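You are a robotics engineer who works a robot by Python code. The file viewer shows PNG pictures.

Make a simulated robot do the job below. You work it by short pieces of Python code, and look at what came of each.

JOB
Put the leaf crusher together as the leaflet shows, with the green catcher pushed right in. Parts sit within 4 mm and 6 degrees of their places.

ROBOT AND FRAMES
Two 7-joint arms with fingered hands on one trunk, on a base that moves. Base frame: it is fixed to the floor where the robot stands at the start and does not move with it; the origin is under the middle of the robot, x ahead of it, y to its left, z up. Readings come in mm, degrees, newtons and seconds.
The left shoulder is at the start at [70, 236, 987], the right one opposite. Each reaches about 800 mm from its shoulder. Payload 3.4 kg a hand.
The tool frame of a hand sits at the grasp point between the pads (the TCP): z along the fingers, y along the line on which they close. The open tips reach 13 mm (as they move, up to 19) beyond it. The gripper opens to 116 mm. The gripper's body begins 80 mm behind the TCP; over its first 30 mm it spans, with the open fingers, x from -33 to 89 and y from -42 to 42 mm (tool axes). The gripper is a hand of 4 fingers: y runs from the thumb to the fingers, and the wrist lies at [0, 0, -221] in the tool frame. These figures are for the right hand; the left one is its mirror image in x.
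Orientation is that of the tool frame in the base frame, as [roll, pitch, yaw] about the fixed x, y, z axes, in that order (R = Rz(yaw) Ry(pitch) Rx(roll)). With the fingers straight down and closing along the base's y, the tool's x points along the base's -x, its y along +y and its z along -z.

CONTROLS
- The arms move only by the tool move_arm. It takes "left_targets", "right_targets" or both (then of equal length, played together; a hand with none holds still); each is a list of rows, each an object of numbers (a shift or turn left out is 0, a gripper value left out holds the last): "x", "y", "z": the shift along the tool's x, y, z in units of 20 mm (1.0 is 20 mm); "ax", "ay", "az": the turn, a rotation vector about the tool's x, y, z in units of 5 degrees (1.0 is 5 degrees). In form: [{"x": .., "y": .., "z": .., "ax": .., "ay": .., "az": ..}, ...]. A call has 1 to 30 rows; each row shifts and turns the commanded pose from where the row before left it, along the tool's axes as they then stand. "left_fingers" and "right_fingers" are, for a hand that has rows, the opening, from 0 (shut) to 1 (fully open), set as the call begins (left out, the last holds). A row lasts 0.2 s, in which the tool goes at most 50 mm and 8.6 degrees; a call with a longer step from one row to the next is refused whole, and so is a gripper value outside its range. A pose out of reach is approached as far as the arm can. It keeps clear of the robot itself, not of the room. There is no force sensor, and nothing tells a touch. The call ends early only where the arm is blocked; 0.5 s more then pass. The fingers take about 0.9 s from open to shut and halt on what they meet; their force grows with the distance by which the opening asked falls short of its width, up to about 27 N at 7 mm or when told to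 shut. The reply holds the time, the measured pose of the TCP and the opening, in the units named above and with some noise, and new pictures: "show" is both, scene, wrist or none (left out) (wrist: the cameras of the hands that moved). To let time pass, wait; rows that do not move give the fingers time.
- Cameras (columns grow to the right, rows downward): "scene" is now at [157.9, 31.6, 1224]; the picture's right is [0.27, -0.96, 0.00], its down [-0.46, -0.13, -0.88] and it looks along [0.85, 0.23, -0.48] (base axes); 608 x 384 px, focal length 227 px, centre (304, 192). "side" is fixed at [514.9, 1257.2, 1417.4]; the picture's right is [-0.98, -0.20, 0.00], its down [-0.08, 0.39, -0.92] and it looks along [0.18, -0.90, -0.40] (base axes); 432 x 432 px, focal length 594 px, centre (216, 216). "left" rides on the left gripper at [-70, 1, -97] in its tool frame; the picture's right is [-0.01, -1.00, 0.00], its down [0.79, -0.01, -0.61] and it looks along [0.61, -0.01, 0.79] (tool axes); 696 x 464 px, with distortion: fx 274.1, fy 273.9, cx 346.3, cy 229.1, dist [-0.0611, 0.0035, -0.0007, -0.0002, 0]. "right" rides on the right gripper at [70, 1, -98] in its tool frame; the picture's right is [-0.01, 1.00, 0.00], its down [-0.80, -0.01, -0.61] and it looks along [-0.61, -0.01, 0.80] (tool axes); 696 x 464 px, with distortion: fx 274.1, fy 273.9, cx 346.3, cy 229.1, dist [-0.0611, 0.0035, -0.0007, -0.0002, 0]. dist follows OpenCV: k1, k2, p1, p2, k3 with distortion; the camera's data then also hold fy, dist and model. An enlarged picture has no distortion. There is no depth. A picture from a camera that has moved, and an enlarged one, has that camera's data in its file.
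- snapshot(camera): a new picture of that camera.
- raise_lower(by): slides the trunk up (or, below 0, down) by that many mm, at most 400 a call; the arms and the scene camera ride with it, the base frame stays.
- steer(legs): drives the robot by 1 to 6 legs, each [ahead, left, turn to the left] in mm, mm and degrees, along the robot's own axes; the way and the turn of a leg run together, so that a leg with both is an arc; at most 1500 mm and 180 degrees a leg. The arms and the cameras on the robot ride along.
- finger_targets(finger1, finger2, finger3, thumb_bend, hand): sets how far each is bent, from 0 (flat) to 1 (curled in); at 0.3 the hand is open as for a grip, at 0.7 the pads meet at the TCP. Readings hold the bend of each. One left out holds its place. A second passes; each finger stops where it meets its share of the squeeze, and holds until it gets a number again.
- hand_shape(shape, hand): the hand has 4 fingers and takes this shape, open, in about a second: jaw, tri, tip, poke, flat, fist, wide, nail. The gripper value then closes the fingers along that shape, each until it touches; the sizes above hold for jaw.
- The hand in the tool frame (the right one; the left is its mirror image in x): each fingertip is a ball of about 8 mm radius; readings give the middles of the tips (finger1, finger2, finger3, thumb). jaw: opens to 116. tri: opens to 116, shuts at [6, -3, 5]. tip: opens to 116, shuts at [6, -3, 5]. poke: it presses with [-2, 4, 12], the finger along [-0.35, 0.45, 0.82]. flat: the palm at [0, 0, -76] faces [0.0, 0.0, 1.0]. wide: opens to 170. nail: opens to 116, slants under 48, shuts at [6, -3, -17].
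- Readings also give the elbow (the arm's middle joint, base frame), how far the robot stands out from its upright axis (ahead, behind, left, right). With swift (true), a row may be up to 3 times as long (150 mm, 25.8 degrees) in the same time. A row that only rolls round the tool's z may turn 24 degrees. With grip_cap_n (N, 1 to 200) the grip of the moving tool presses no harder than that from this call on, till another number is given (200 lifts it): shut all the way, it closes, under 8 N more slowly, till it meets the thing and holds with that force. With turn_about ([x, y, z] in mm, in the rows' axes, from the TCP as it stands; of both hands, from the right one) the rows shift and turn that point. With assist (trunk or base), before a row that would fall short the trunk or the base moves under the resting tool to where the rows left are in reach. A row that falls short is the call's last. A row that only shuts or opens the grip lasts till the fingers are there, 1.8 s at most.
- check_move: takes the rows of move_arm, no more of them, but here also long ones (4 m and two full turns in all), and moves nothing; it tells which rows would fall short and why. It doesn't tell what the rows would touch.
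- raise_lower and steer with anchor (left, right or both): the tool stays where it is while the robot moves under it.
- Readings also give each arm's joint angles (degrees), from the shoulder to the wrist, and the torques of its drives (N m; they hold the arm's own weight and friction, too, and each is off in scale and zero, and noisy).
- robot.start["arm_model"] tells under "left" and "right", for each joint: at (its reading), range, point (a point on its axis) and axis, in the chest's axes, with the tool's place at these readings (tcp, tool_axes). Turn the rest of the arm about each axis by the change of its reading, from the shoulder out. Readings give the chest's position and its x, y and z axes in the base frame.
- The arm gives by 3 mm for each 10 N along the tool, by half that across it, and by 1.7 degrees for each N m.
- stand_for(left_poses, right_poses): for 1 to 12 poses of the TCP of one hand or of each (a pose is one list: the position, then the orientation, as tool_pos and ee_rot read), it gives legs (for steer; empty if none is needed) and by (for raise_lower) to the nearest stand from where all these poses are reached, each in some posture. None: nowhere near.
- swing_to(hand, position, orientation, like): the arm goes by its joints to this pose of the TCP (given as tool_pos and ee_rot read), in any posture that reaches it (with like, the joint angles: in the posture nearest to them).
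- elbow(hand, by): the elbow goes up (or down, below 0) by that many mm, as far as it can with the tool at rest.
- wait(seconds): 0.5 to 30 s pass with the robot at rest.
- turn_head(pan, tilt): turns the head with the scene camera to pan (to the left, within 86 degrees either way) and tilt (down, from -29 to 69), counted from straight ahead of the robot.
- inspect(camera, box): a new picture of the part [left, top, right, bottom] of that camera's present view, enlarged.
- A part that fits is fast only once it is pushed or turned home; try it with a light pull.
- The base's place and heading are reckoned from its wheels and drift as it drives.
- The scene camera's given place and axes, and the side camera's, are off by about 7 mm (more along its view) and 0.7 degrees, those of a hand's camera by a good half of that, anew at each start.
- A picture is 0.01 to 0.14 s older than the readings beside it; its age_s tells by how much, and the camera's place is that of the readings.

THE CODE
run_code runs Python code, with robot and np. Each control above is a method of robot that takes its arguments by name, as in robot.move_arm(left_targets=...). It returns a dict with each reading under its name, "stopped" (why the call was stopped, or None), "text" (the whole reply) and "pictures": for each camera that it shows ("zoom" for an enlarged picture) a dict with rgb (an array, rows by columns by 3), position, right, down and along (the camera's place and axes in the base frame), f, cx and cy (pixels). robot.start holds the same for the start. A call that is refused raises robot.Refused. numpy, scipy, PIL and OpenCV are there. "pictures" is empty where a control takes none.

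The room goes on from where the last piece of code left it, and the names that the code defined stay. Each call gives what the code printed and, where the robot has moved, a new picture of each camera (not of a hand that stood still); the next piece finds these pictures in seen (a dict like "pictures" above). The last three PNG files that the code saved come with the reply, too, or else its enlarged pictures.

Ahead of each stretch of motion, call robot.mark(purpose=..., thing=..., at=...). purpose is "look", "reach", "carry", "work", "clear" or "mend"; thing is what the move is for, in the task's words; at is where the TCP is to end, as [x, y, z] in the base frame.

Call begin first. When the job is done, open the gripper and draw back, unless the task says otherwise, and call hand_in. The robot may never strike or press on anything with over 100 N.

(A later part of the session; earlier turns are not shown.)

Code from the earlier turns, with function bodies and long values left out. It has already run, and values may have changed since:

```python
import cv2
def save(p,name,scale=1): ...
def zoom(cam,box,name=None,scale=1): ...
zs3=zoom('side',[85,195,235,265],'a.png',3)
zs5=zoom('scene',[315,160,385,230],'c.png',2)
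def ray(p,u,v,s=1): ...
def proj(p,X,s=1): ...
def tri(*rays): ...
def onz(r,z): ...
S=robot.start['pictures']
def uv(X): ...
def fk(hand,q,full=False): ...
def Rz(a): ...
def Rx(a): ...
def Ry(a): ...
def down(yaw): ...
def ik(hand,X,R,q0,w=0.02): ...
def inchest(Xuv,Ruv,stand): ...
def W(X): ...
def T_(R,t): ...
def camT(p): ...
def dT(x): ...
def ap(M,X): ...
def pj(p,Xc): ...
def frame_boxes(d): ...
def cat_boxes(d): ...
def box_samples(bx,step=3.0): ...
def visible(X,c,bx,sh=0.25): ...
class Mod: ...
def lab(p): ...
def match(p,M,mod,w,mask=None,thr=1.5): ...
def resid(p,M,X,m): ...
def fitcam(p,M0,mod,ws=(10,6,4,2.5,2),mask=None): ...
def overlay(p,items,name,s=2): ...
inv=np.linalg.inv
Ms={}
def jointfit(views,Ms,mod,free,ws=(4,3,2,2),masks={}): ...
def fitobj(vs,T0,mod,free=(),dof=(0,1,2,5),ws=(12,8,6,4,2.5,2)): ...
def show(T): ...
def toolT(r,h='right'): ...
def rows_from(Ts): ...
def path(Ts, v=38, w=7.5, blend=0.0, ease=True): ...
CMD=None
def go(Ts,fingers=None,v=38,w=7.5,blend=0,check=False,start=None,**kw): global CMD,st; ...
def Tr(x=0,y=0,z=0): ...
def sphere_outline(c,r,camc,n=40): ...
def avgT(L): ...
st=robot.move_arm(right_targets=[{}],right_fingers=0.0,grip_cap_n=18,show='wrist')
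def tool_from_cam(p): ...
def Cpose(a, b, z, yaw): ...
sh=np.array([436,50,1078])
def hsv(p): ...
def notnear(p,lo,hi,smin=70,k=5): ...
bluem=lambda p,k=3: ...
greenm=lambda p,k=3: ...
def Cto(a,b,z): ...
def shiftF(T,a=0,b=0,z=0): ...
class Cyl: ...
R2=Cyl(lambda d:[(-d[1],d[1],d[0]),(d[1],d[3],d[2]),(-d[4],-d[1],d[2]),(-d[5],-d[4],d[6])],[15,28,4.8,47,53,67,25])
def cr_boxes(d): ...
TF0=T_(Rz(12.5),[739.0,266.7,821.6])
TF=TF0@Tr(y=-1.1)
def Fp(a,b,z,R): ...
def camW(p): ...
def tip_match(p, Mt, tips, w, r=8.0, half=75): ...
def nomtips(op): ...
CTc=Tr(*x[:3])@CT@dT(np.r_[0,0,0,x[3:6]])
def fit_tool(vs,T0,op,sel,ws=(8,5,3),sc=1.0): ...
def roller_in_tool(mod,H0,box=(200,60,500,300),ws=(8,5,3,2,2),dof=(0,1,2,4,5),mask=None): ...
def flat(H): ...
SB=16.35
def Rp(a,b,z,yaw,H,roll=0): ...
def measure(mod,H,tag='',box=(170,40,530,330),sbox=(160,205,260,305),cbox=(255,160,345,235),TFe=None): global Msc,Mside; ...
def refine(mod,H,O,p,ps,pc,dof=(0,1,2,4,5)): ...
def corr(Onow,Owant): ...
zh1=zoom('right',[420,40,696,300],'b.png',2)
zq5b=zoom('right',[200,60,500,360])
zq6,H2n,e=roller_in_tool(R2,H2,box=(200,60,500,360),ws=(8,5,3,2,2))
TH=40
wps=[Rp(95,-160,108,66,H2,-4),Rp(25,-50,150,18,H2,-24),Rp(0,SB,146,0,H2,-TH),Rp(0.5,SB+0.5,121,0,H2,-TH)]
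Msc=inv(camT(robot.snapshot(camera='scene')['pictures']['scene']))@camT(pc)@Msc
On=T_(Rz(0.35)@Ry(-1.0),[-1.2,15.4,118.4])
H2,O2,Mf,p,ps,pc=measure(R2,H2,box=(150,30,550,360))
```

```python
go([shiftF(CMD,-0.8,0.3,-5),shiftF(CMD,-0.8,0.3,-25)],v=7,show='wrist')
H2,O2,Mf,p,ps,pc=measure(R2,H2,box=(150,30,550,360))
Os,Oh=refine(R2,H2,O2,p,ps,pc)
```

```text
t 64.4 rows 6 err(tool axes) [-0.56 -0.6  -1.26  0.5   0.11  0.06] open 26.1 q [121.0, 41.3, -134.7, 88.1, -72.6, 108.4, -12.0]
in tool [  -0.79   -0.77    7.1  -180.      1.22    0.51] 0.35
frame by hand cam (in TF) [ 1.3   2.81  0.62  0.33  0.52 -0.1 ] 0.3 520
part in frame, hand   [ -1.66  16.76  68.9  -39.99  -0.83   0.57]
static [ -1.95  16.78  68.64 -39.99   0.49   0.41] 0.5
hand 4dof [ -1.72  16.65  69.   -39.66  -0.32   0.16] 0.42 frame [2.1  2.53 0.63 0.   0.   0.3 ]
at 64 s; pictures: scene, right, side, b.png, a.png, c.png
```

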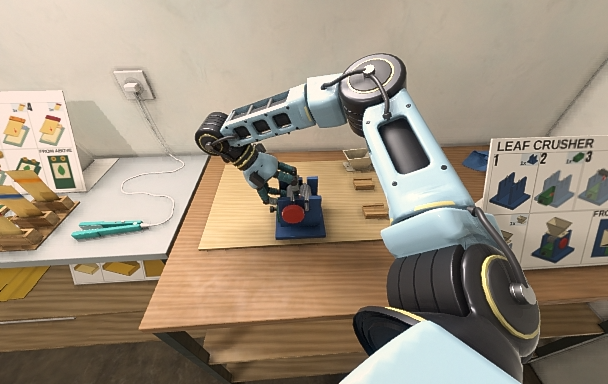

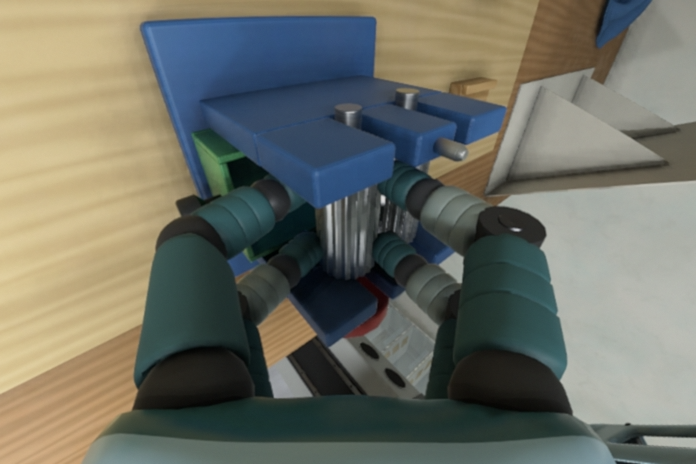

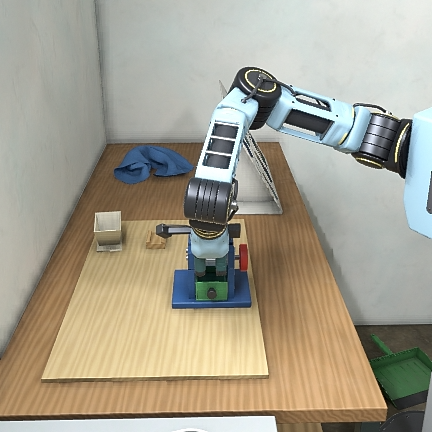

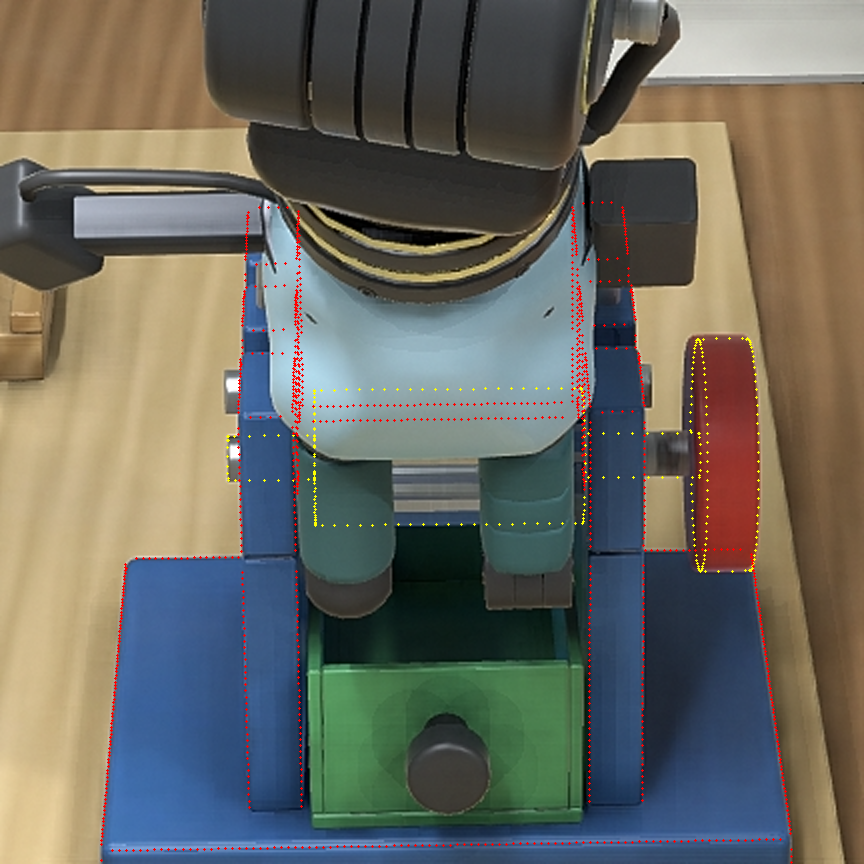

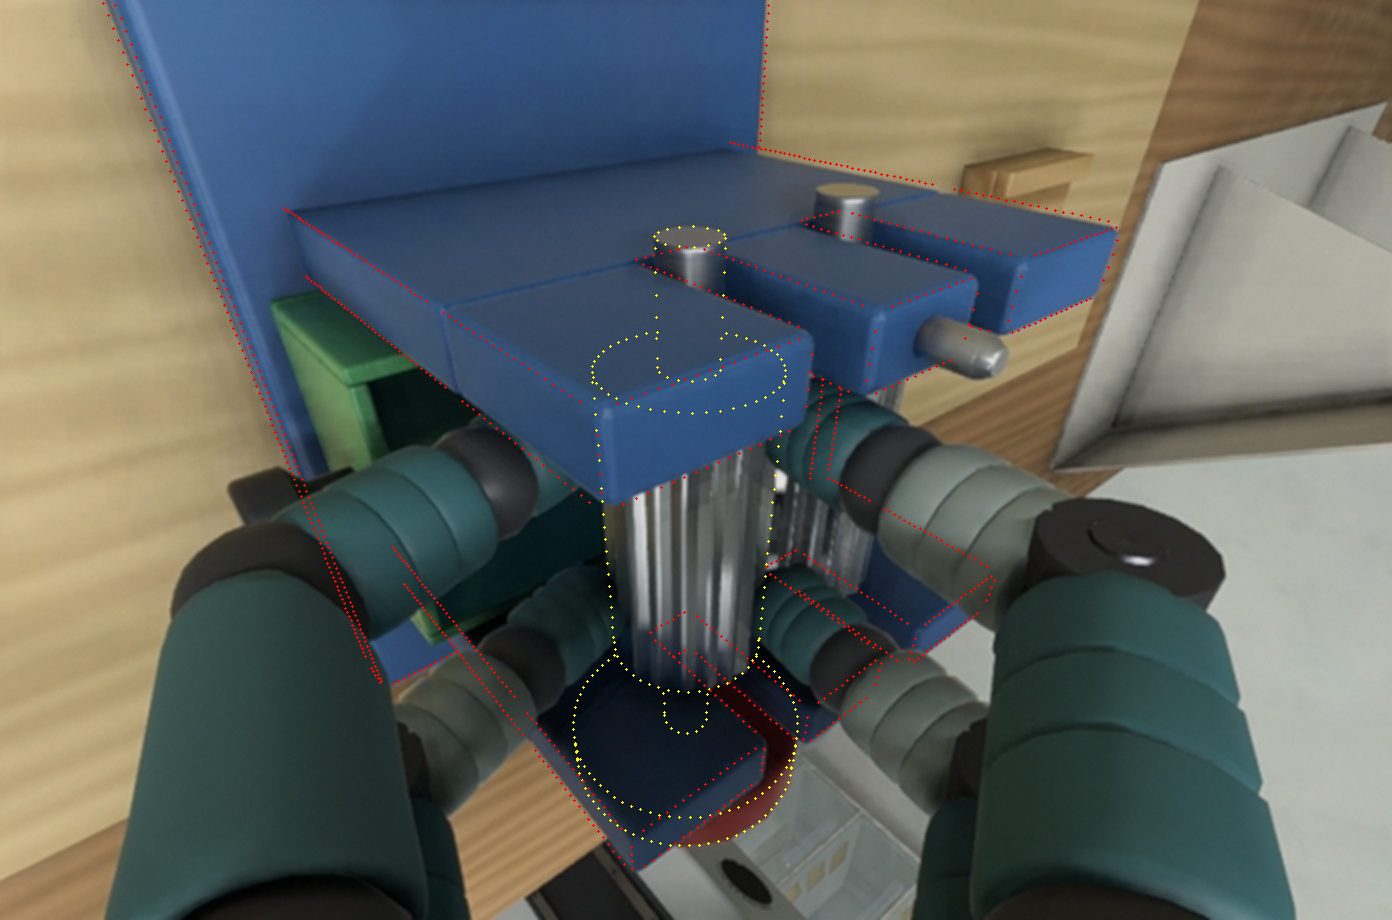

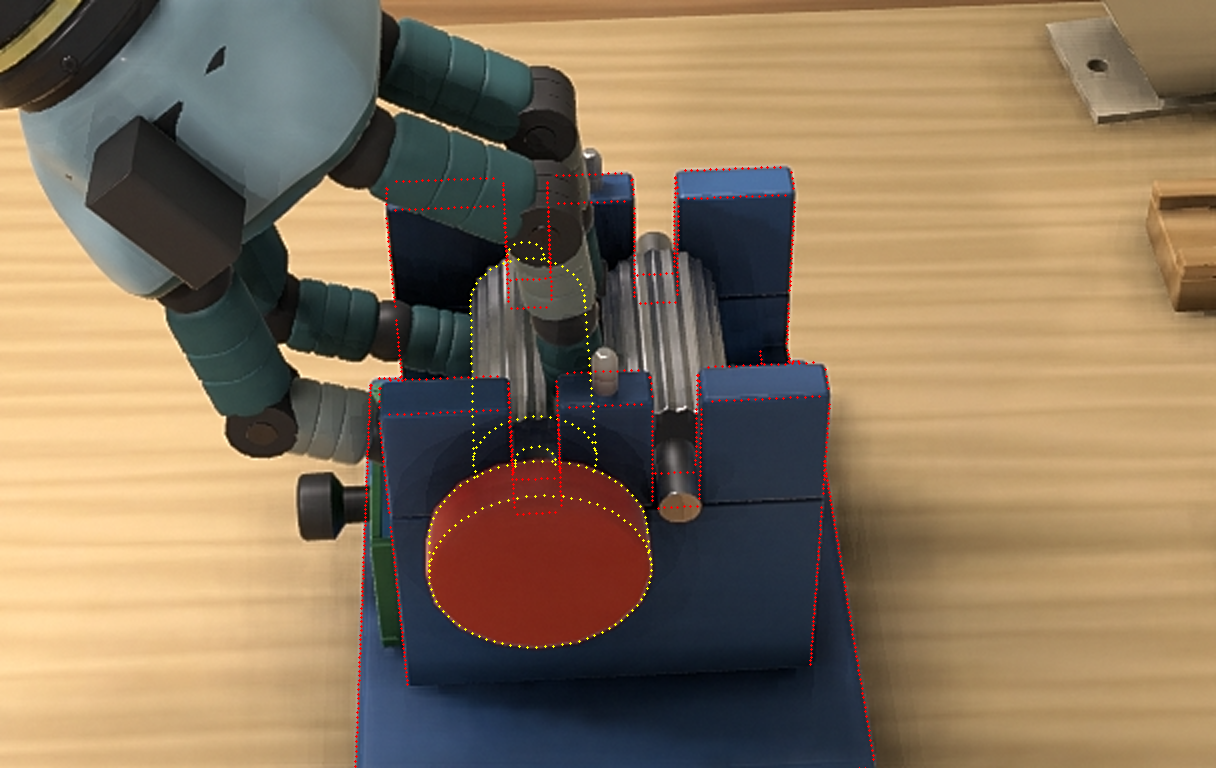

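```python
class Hop:
    # d: px,py,pt,bx,by,tx,ty,h,wall,holex,holer
    def __init__(s,d):
        s.d=np.array(d,float); s.n=[max(2,int(np.linalg.norm(b-a)/2)) for a,b in s.segs(s.d)]
        D=[np.tile((b-a)/np.linalg.norm(b-a),(n,1)) for (a,b),n in zip(s.segs(s.d),s.n)]
        s.A=np.linspace(0,2*np.pi,20,endpoint=False); t=np.c_[-np.sin(s.A),np.cos(s.A),0*s.A]; s.D=np.concatenate(D+[t,t])
    def segs(s,d):
        px,py,pt,bx,by,tx,ty,h,w,hx,hr=d; S=[]
        def rect(x,y,z): return [np.array(v) for v in ((x,y,z),(-x,y,z),(-x,-y,z),(x,-y,z))]
        for r in (rect(px,py,pt),rect(px,py,0),rect(bx,by,pt),rect(tx,ty,h),rect(tx-w,ty-w,h)): S+=[(r[i],r[(i+1)%4]) for i in range(4)]
        S+=list(zip(rect(bx,by,pt),rect(tx,ty,h))); return S
    def pts(s,d=None):
        d=s.d if d is None else d; X=[a+(b-a)*((np.arange(n)+1)/(n+1))[:,None] for (a,b),n in zip(s.segs(d),s.n)]
        c=np.c_[np.cos(s.A)*d[10],np.sin(s.A)*d[10],0*s.A+d[2]]
        return np.concatenate(X+[c+[d[9],0,0],c-[d[9],0,0]])
    def vis(s,c):
        px,py,pt,bx,by,tx,ty,h,w,hx,hr=s.d; X=s.pts(); d=c-X; d/=np.linalg.norm(d,axis=1)[:,None]
        Y=X[:,None]+d[:,None]*np.arange(0.7,130,0.7)[None,:,None]; x,y,z=np.abs(Y[...,0]),np.abs(Y[...,1]),Y[...,2]; e=.1
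        t=(z-pt)/(h-pt); ox=bx+(tx-bx)*t; oy=by+(ty-by)*t
        return ~(((x<px-e)&(y<py-e)&(z>e)&(z<pt-e))|((t>0)&(z<h-e)&(x<ox-e)&(y<oy-e)&((x>ox-w+e)|(y>oy-w+e)))).any(1)
HM=Hop([44.5,28,3,23,22,52,29.3,53.5,2.5,36.8,3.8])
THf=T_(Rz(97.5),[229.7,-219.5,-12])
vs=[(zs3,Ms['side'],None),(zs5,Ms['sc0'],None)]
THf,e=fitobj(vs,THf,HM,dof=(0,1,5),ws=(10,8,6,4)); THf,e=fitobj(vs,THf,HM,dof=(0,1,5),free=range(11),ws=(6,5,4,3,2,2)); print(show(THf),HM.d,e)
overlay(zs5,[(Ms['sc0']@THf,HM,(255,0,0))],'a.png')
THw,e=fitobj([(zh1,inv(camW(zh1)),None)],TF0@Tr(2,0,2)@THf,HM,ws=(20,14,10,6,4,3,2)); print(show(inv(TF0)@THw),e)
overlay(zh1,[(inv(camW(zh1))@THw,HM,(255,0,0))],'b.png')
```

```text
[ 229.74 -218.52  -12.      0.      0.     97.58] [46.58 27.79  3.12 22.21 27.87 52.44 29.22 52.97 -0.01 36.92  3.1 ] 0.25318542820073636
[ 232.58 -218.93   -9.64    0.      0.     98.64] 0.30246511395290177
at 64 s; pictures: a.png, b.png
```

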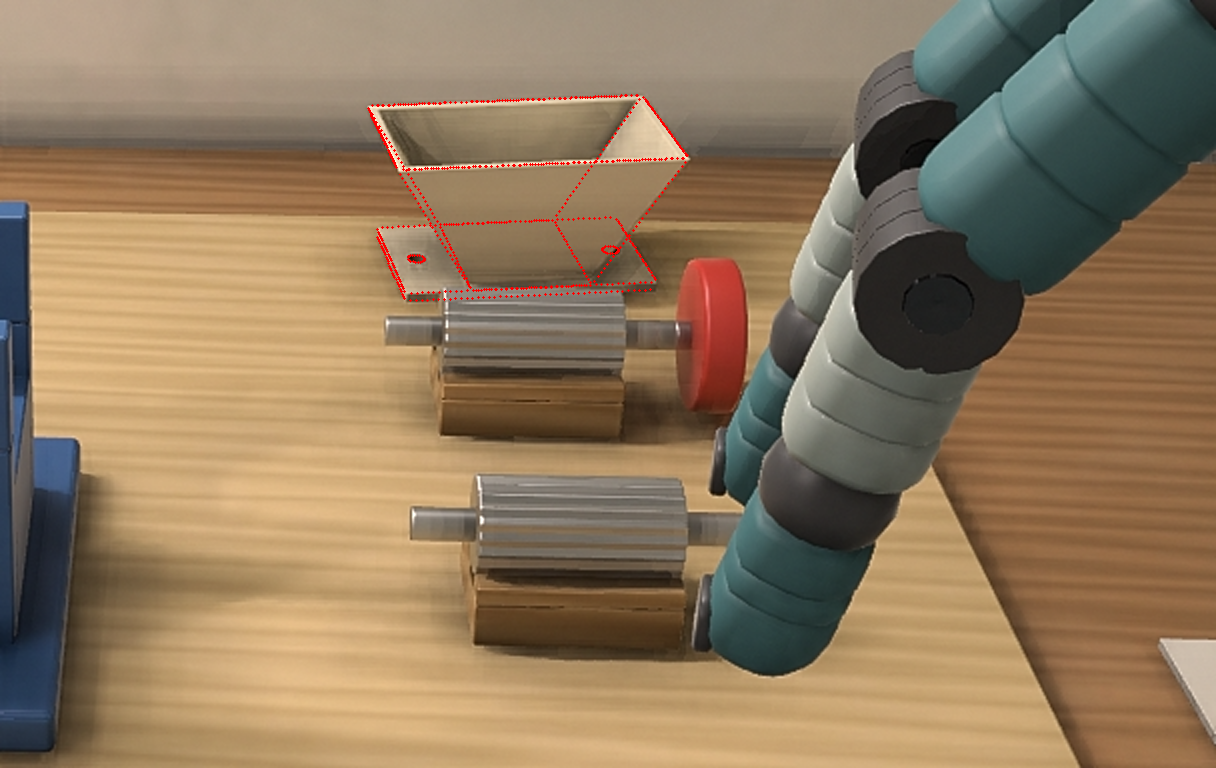

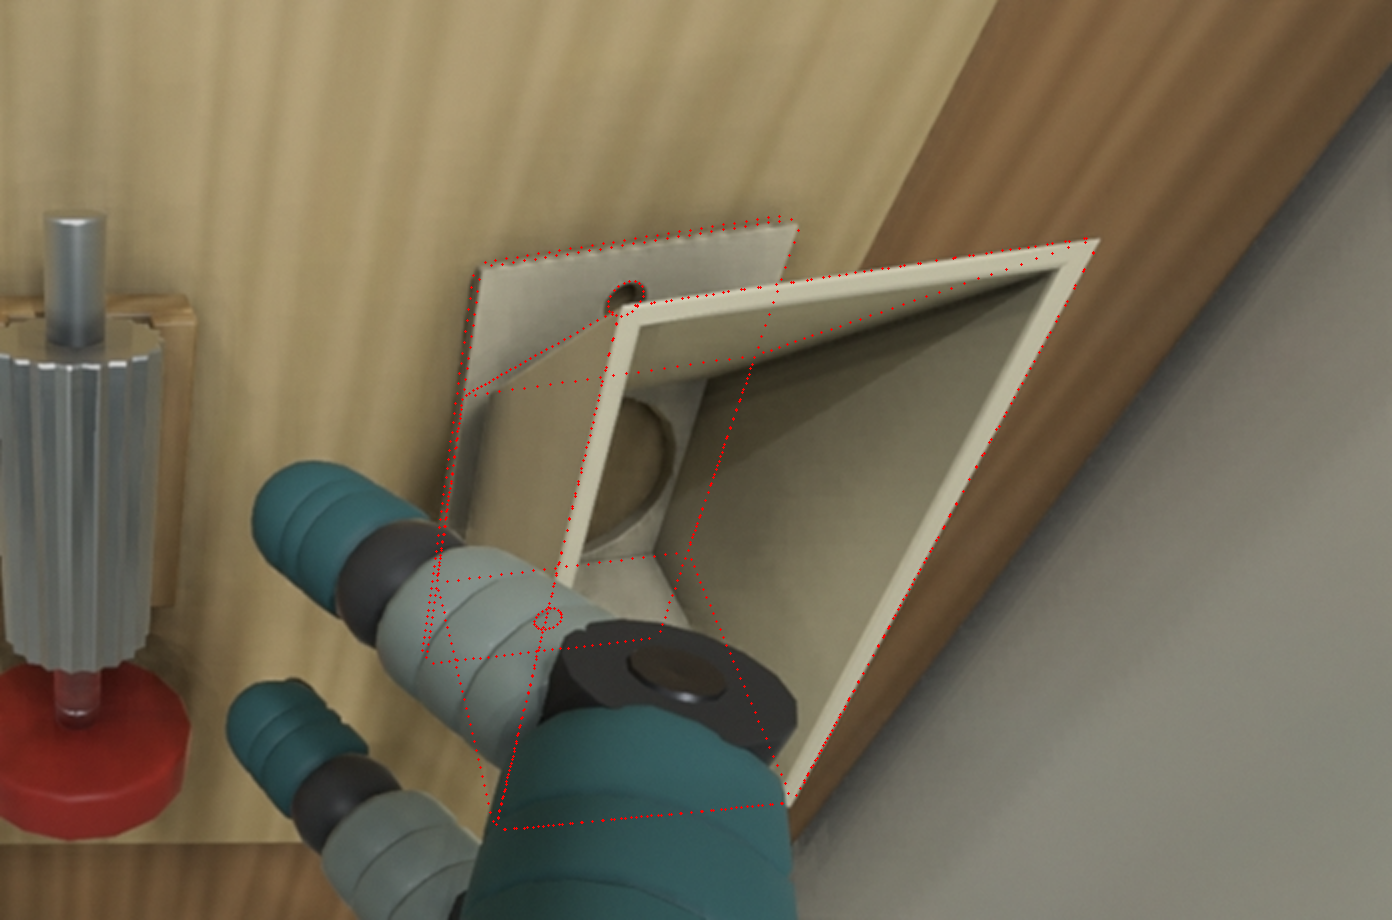

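```python
HM.d=np.array([46.3,27.8,3.0,22.5,22.5,52.4,29.2,53.0,2.4,36.8,3.2])
def fingermask(p,k=4):
    H=hsv(p); m=(((H[...,0]>70)&(H[...,0]<110)&(H[...,1]>60))|((H[...,2]<70)&(H[...,1]<70))).astype('uint8')
    m=cv2.morphologyEx(m,cv2.MORPH_OPEN,np.ones((7,7),'uint8'))
    return cv2.dilate(m,np.ones((2*k+1,2*k+1),'uint8'))>0
hv={'a':zh1,'b':zq6,'c':zq5b,'s':zs3,'t':zs5}; hM={}
for k in 'abc':
    Tk,e=fitobj([(hv[k],inv(camW(hv[k])),fingermask(hv[k]))],THw,HM,ws=(14,10,6,4,3)); hM[k]=inv(camW(hv[k]))@Tk; print(show(inv(TF0)@Tk),e)
hM['s']=Ms['side']@THf; hM['t']=Ms['sc0']@THf
print(jointfit(hv,hM,HM,[0,1,3,4,6,8,9,10],ws=(3,2,2),masks={k:fingermask(hv[k]) for k in 'abc'}),HM.d)
overlay(zh1,[(hM['a'],HM,(255,0,0))],'a.png'); overlay(zq6,[(hM['b'],HM,(255,0,0))],'b.png')
sp=robot.snapshot(camera='scene')['pictures']['scene']
print('table back edge',uv(onz(ray(sp,325,153),800)),uv(onz(ray(S['side'],106,145),800)),uv(onz(ray(S['side'],0,355),800)))
THw=TF0@T_(Rz(97.8),[232.4,-219,-10.5])
Rh=Rx(-5)@down(180)
G_h=T_(Rh,np.array([0,0,39.])-5*Rh[:,2]); Tg=THw@G_h; print(Tg[:3,2],uv(Tg[:3,3]),uv(ap(Tg,[0,0,-221])))
```

```text
[ 232.77 -219.1    -9.81    0.      0.     98.68] 0.6155532913025378
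[ 232.11 -218.59   -8.6     0.      0.     97.51] 0.8552256788739985
[ 232.75 -219.38  -11.51    0.      0.     98.3 ] 0.3333209154189412
0.2515635906601028 [46.63 27.85  3.   22.49 22.71 52.4  29.41 53.    3.19 36.76  3.6 ]
table back edge [1103.73  -24.09  800.  ] [1122.86 -938.23  800.  ] [1130.99  272.5   800.  ]
[ 0.08  0.03 -1.  ] [1009.42 -132.74  855.08] [ 990.3  -135.08 1075.24]
at 64 s; pictures: a.png, b.png
```

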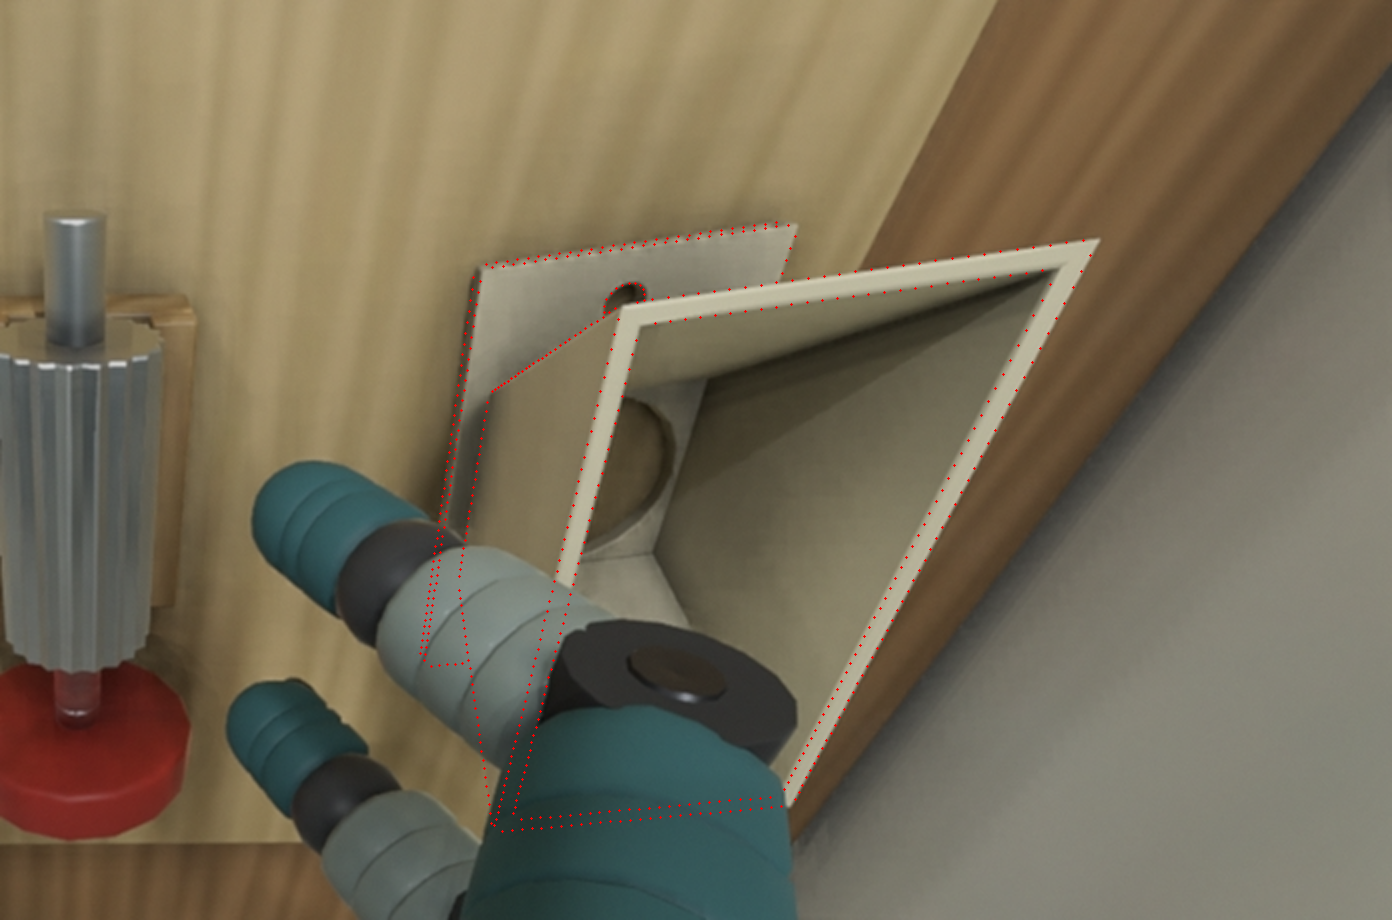

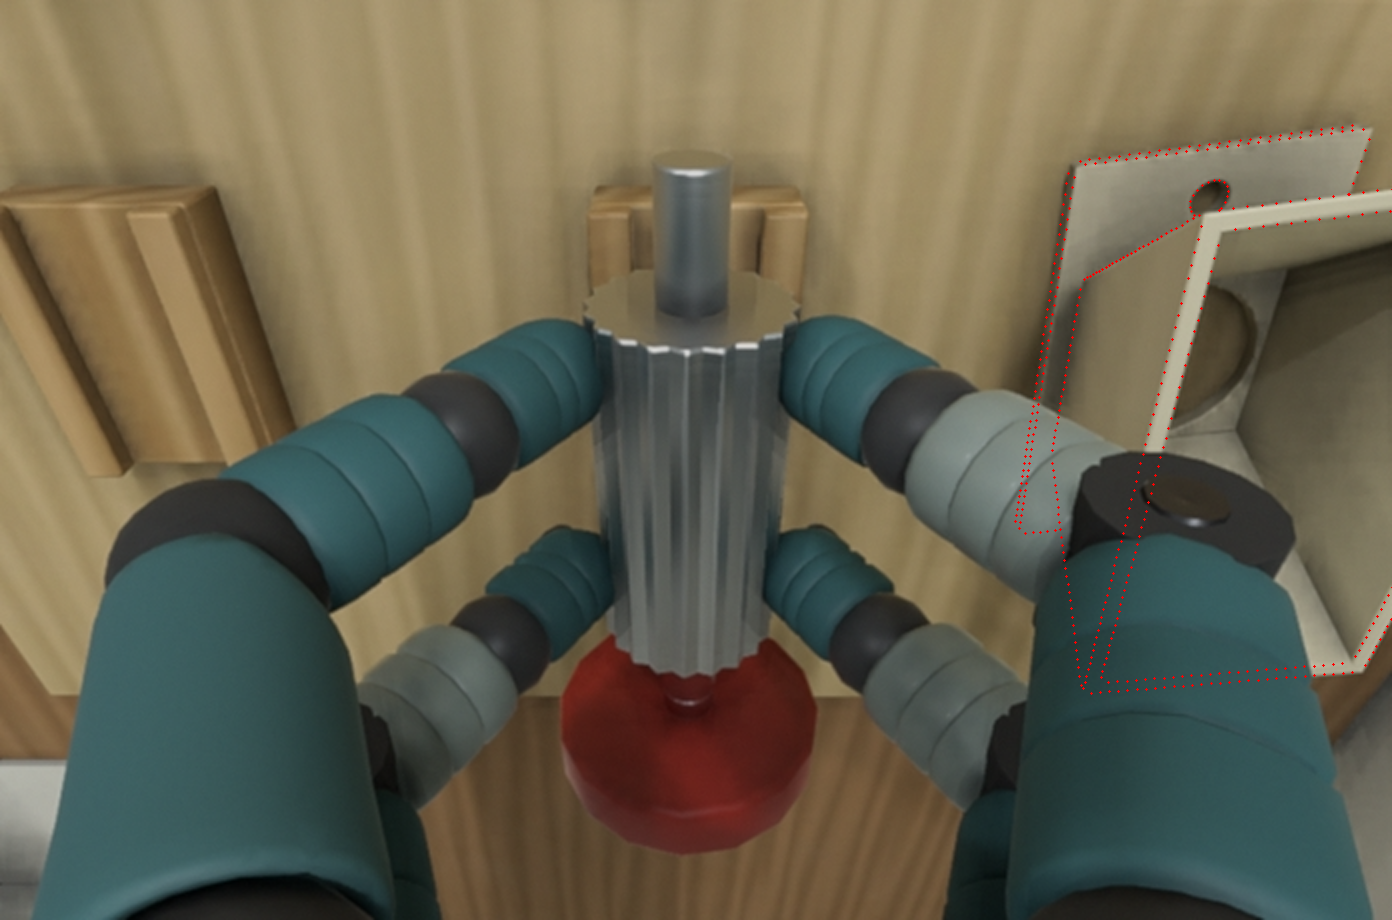

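```python
go([shiftF(CMD,1.2,0,-0.5)])
robot.mark(purpose='clear',thing='roller with the red wheel',at=(CMD@Tr(z=-55))[:3,3].round().tolist())
go([CMD],fingers=0.30)
go([CMD@Tr(z=-55)],v=18,show='wrist')
Tpre=Tr(z=48)@Tg
wps=[Fp(8,48,158,Rx(-30)@down(0)),Fp(70,-40,160,Rx(-8)@down(-30)),Fp(185,-180,125,Ry(-4)@down(-75)),Tr(z=22)@Tpre,Tpre]
for T in path([CMD]+wps,blend=0.8,v=36):
    Q=ap(inv(TF)@T,nomtips(76)); print(show(inv(TF)@T).round(),'lowest tip',Q[Q[:,2].argmin()].round(),'wrist',np.linalg.norm(ap(T,[0,0,-221])-sh).round())
go(wps+[Tg],blend=0.8,v=36,check=True)
pc2=zoom('scene',[255,160,345,245],'c.png',2)
```

```text
t 64.9 rows 1 err(tool axes) [ 0.03 -0.88  0.32  0.5   0.11  0.06] open 26.1 q [120.9, 41.2, -134.7, 87.9, -72.7, 108.3, -12.2]
t 66.3 rows 1 err(tool axes) [ 0.4  -0.79  0.51  0.5   0.03 -0.01] open 34.8 q [120.9, 41.3, -134.7, 87.8, -72.7, 108.3, -12.3]
t 68.0 rows 6 err(tool axes) [-0.8  -0.27 -2.51  0.5   0.03 -0.01] open 35.6 q [121.1, 34.7, -131.1, 79.1, -69.4, 113.8, -14.9]
[  3.  58. 119. 140.   1.   0.] lowest tip [22. 90. 85.] wrist 491.0
[  5.  55. 129. 143.   1.   0.] lowest tip [23. 89. 97.] wrist 486.0
[  8.  49. 148. 148.   0.  -1.] lowest tip [ 27.  85. 119.] wrist 476.0
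[ 17.  35. 158. 153.  -1.  -4.] lowest tip [  2.  75. 133.] wrist 469.0
[ 29.  18. 159. 158.  -3. -10.] lowest tip [ 19.  61. 136.] wrist 463.0
[ 42.   0. 159. 162.  -4. -16.] lowest tip [ 36.  46. 139.] wrist 459.0
[ 54. -17. 159. 167.  -4. -22.] lowest tip [ 53.  30. 143.] wrist 455.0
[ 66. -35. 159. 171.  -4. -28.] lowest tip [ 71.  13. 146.] wrist 453.0
[ 82. -55. 156. 174.  -4. -35.] lowest tip [ 93.  -7. 145.] wrist 456.0
[100. -77. 151. 176.  -4. -42.] lowest tip [117. -31. 141.] wrist 465.0
[118. -99. 145. 178.  -4. -49.] lowest tip [141. -55. 137.] wrist 475.0
[ 137. -121.  140.  180.   -3.  -56.] lowest tip [164. -80. 133.] wrist 486.0
[ 155. -143.  134. -179.   -3.  -63.] lowest tip [ 105. -147.  127.] wrist 498.0
[ 173. -165.  129. -177.   -2.  -70.] lowest tip [ 124. -163.  121.] wrist 512.0
[ 194. -187.  120. -176.   -1.  -76.] lowest tip [ 146. -180.  112.] wrist 530.0
[ 219. -207.  108. -175.   -0.  -80.] lowest tip [ 171. -196.   99.] wrist 552.0
[ 229. -216.   92. -175.   -0.  -82.] lowest tip [ 182. -204.   83.] wrist 561.0
[ 232. -218.   81. -175.    0.  -82.] lowest tip [ 190. -243.   72.] wrist 563.0
18 every row is in reach
right fingertips at the last pose, as now bent (base frame): [[996.0, 77.0, 849.0], [983.0, 113.0, 849.0], [1030.0, 130.0, 854.0], [1043.0, 95.0, 853.0]]
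at 68 s; pictures: scene, right, side, c.png
```

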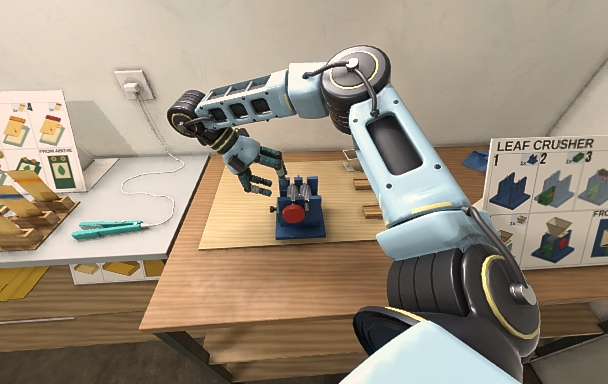

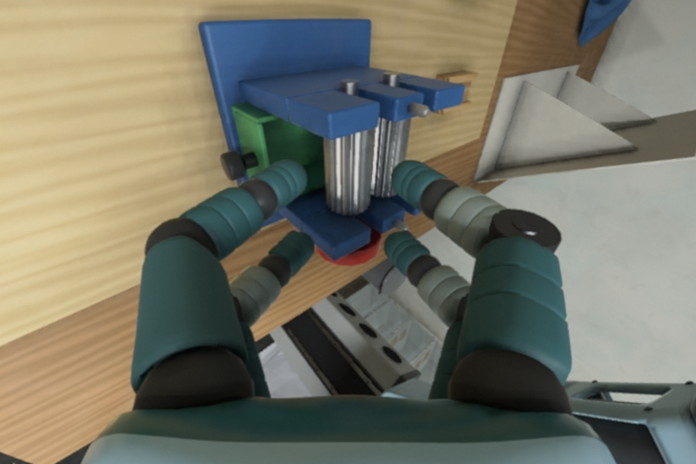

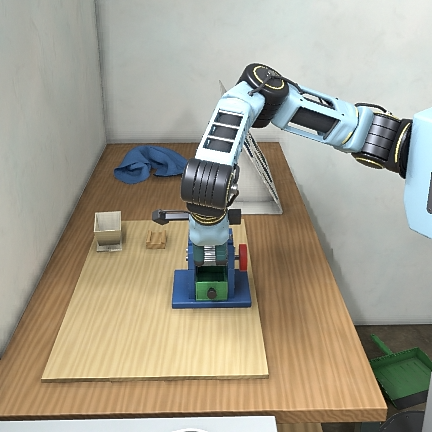

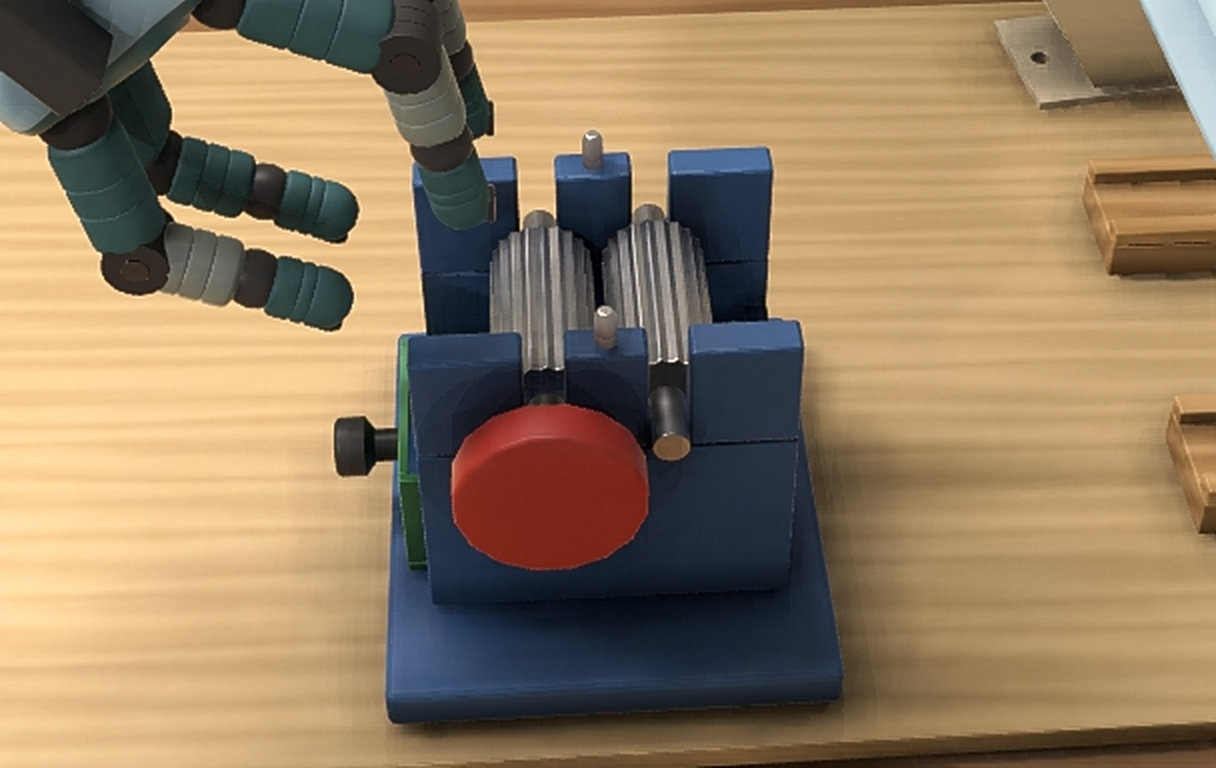

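```python
robot.mark(purpose='reach',thing='hopper',at=Tg[:3,3].round().tolist())
go(wps,blend=0.8,v=36,fingers=0.67,show='wrist')
print('elbow',uv(st['right_elbow']))
zh2=zoom('right',[180,30,520,310])
Th2,e=fitobj([(zh2,inv(camW(zh2)),fingermask(zh2))],THw,HM,ws=(16,12,8,6,4,3,2)); print(show(inv(TF0)@Th2),e)
Hh=inv(tool_from_cam(zh2))@Th2; print('in tool',show(Hh),'wanted',show(inv(G_h)))
overlay(zh2,[(inv(camW(zh2))@Th2,HM,(255,0,0))],'a.png')
ps2=zoom('side',[160,215,260,315],'b.png',2)
```

```text
t 71.9 rows 17 err(tool axes) [-0.9  -0.19 -1.81 -0.2  -0.31 -0.07] open 76.5 q [120.6, 73.2, -124.4, 41.3, -80.9, 87.8, 2.8]
elbow [ 675.89 -159.26 1110.2 ]
[ 232.6  -219.01  -10.83    0.      0.     98.1 ] 0.4026934148671856
in tool [   0.38    5.4    93.56 -175.09   -0.09  179.89] wanted [   0.      3.4    43.85 -175.      0.   -180.  ]
at 72 s; pictures: scene, right, side, a.png, b.png
```

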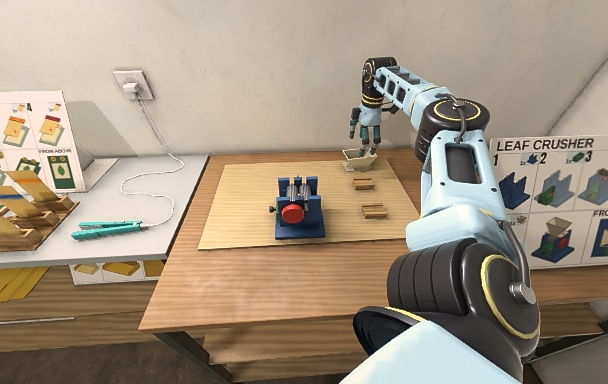

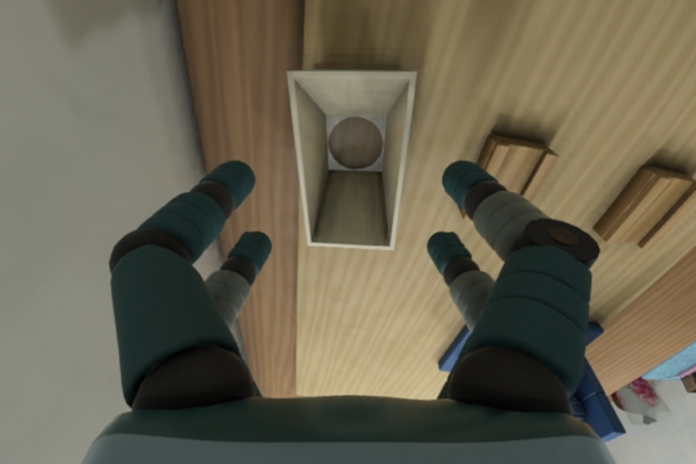

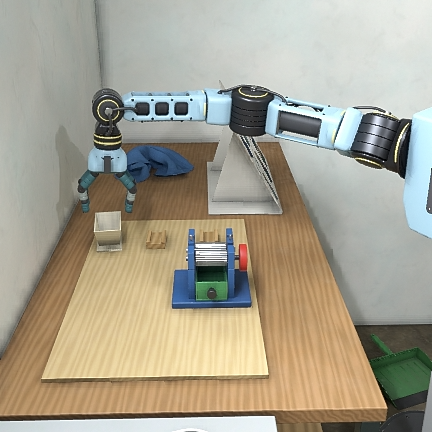

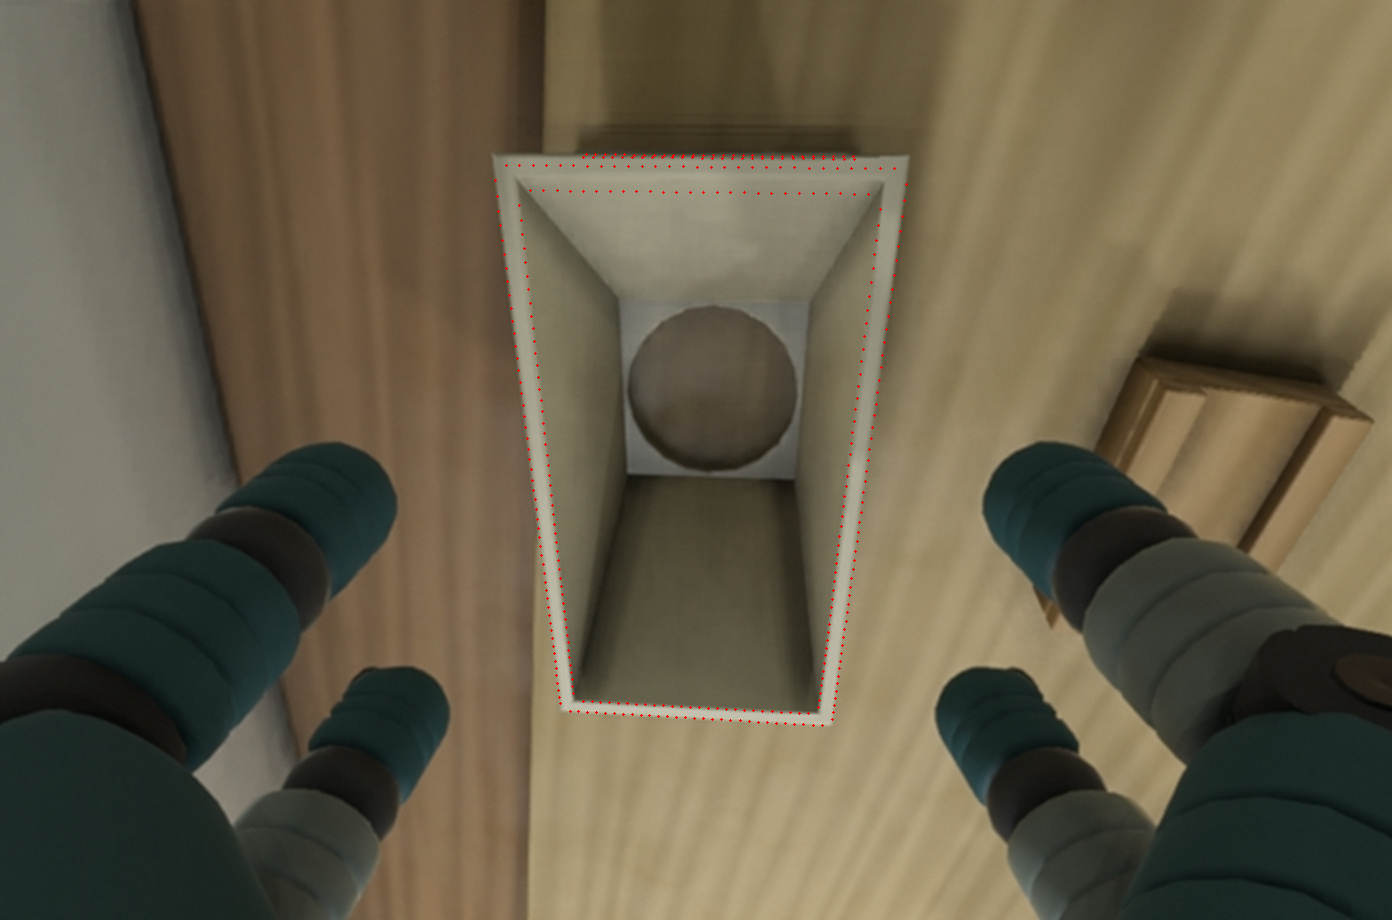

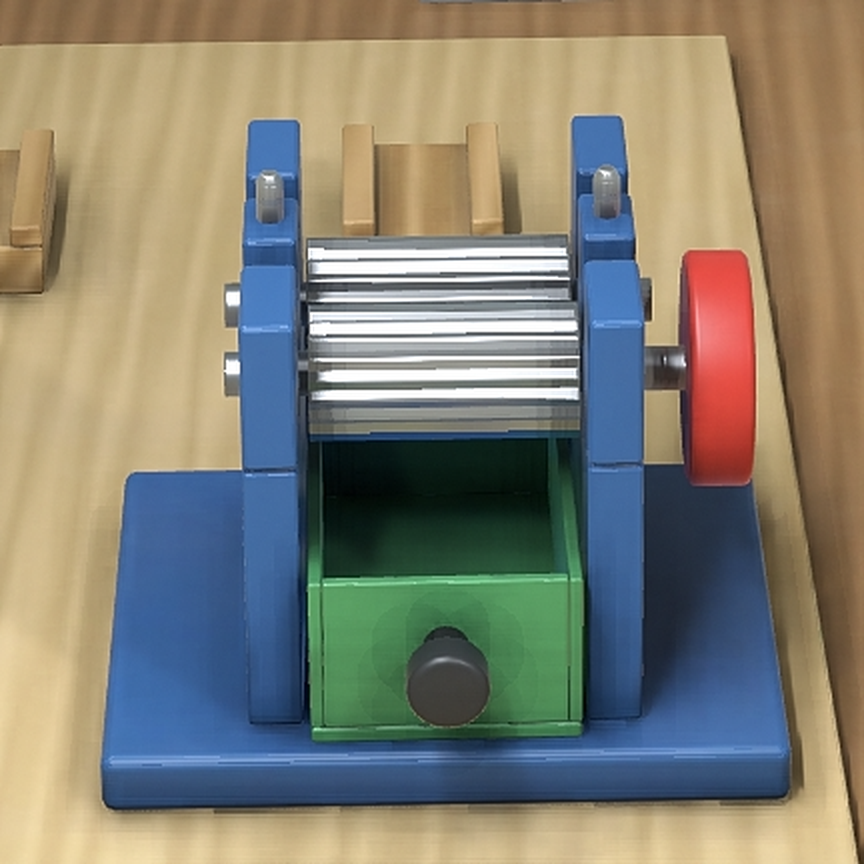

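```python
class Hop2(Hop):
    def __init__(s,d):
        s.d=np.array(d,float); s.n=[max(2,int(np.linalg.norm(b-a)/2)) for a,b in s.segs(s.d)]
        D=[np.tile((b-a)/np.linalg.norm(b-a),(n,1)) for (a,b),n in zip(s.segs(s.d),s.n)]
        s.A=np.linspace(0,2*np.pi,20,endpoint=False); s.B=np.linspace(0,2*np.pi,50,endpoint=False)
        t=np.c_[-np.sin(s.A),np.cos(s.A),0*s.A]; s.D=np.concatenate(D+[t,t,np.c_[-np.sin(s.B),np.cos(s.B),0*s.B]])
    def segs(s,d):
        S=Hop.segs(s,d[:11]); px,py,pt,bx,by,tx,ty,h,w,hx,hr,ib,R=d
        def rect(x,y,z): return [np.array(v) for v in ((x,y,z),(-x,y,z),(-x,-y,z),(x,-y,z))]
        r=rect(ib,ib,pt); S+=[(r[i],r[(i+1)%4]) for i in range(4)]+list(zip(r,rect(tx-w,ty-w,h))); return S
    def pts(s,d=None):
        d=s.d if d is None else d
        return np.concatenate([Hop.pts(s,d),np.c_[np.cos(s.B)*d[12],np.sin(s.B)*d[12],0*s.B+d[2]]])
    def vis(s,c):
        px,py,pt,bx,by,tx,ty,h,w,hx,hr,ib,R=s.d; X=s.pts(); d=c-X; d/=np.linalg.norm(d,axis=1)[:,None]
        Y=X[:,None]+d[:,None]*np.arange(0.7,130,0.7)[None,:,None]; x,y,z=np.abs(Y[...,0]),np.abs(Y[...,1]),Y[...,2]; e=.1
        t=(z-pt)/(h-pt); ox=bx+(tx-bx)*t; oy=by+(ty-by)*t; ix=ib+(tx-w-ib)*t; iy=ib+(ty-w-ib)*t
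        return ~(((x<px-e)&(y<py-e)&(z>e)&(z<pt-e))|((t>0)&(z<h-e)&(x<ox-e)&(y<oy-e)&((x>ix+e)|(y>iy+e)))).any(1)
HM=Hop2([46.63,27.85,3,22.5,22.7,52.4,29.2,53,2.6,36.76,3.6,20,18.6])
Th2,e=fitobj([(zh2,inv(camW(zh2)),fingermask(zh2))],Th2@Tr(-0.6,0,0.8),HM,ws=(10,8,6,4,3,2)); print(show(inv(TF0)@Th2),e)
hv['d']=zh2; hM['d']=inv(camW(zh2))@Th2
print(jointfit(hv,hM,HM,[0,1,3,4,6,7,8,9,10,11,12],ws=(4,3,2,2),masks={k:fingermask(hv[k]) for k in 'abcd'}),HM.d)
Th2,e=fitobj([(zh2,inv(camW(zh2)),fingermask(zh2))],Th2,HM,ws=(4,3,2)); print(show(inv(TF0)@Th2),e, show(inv(TF0)@camW(zh2)@hM['d']))
overlay(zh2,[(inv(camW(zh2))@Th2,HM,(255,0,0))],'a.png')
Tg2=Th2@G_h; print(show(inv(Tg)@Tg2), show(inv(CMD)@tool_from_cam(zh2)))
```

```text
[ 232.76 -219.23  -10.96    0.      0.     98.03] 0.448934370467585
0.2578392635687732 [46.25 27.62  3.   22.42 22.6  52.4  29.14 52.67  3.05 36.53  3.59 19.95 18.71]
[ 232.75 -219.92   -9.6     0.      0.     98.03] 0.4076176012870328 [ 232.96 -219.74   -9.65   -0.34   -0.67   98.11]
[ 0.96 -0.3  -0.87  0.   -0.02 -0.23] [-0.17  1.87 -1.54 -0.09 -0.12 -0.18]
at 72 s; pictures: a.png
```

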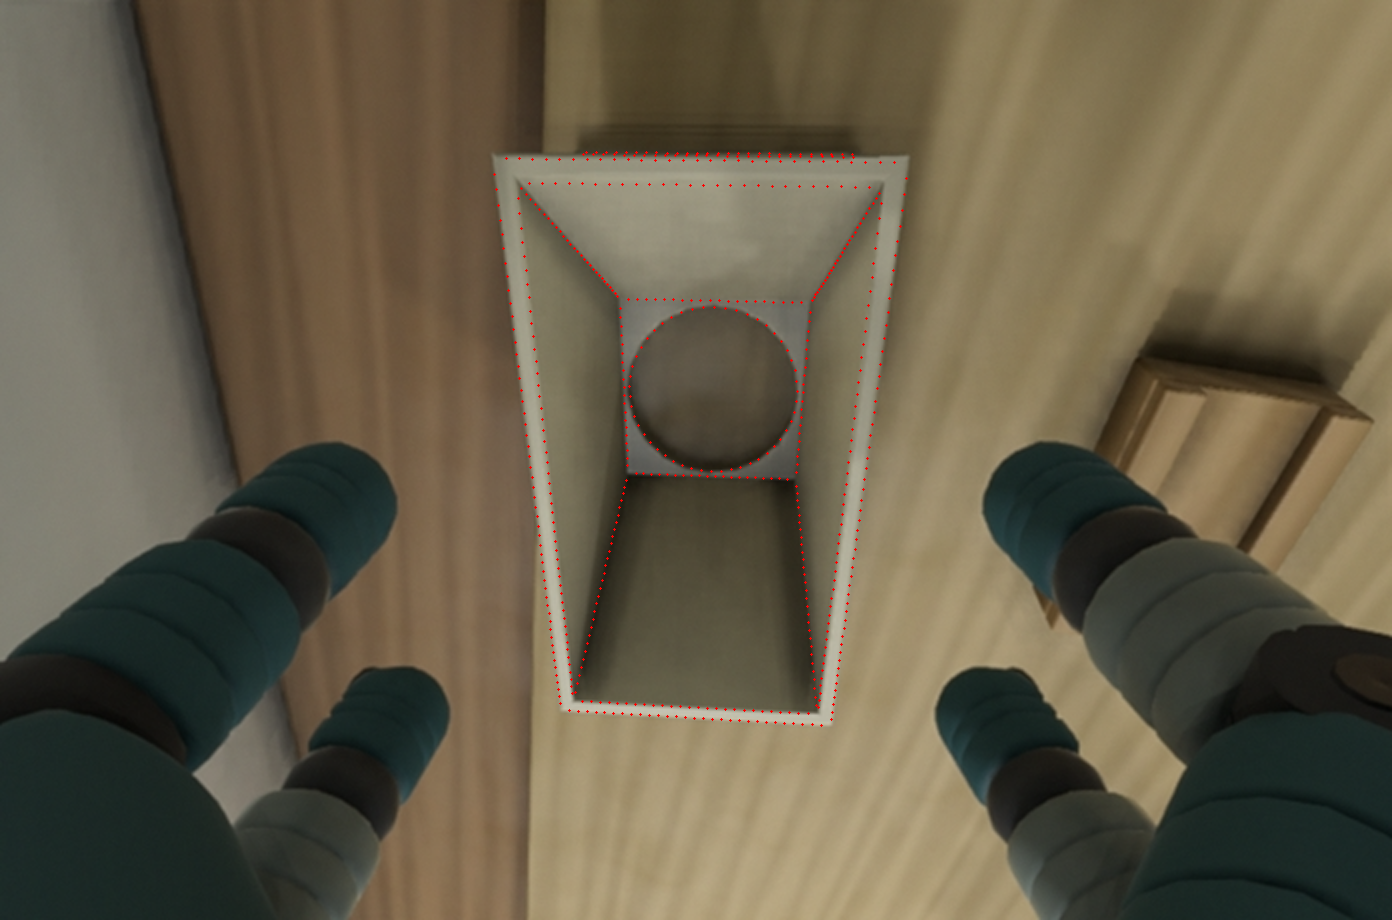

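```python
go([CMD@inv(tool_from_cam(zh2))@Tg2],v=16,show='wrist')
zh3=zoom('right',[170,40,530,340])
Hh,e=fitobj([(zh3,inv(CTc),fingermask(zh3))],inv(tool_from_cam(zh3))@Th2,HM,dof=range(6),ws=(8,6,4,3,2)); print(show(Hh),'wanted',show(inv(G_h)),e)
print('tips in hopper',ap(inv(Hh),nomtips(st['right_opening'])))
overlay(zh3,[(inv(CTc)@Hh,HM,(255,0,0))],'a.png')
```

```text
t 73.5 rows 5 err(tool axes) [-0.81 -0.96  0.4  -0.29 -0.4  -0.03] open 76.5 q [111.8, 73.7, -123.8, 41.0, -76.5, 80.8, 2.2]
[   0.29    3.83   42.87 -175.45    0.57 -179.98] wanted [   0.      3.4    43.85 -175.      0.   -180.  ] 0.2685131521986543
tips in hopper [[-18.35  45.29  34.57]
 [ 19.65  45.28  34.19]
 [ 19.69 -46.93  41.53]
 [-18.31 -46.91  41.91]]
at 74 s; pictures: scene, right, side, a.png
```

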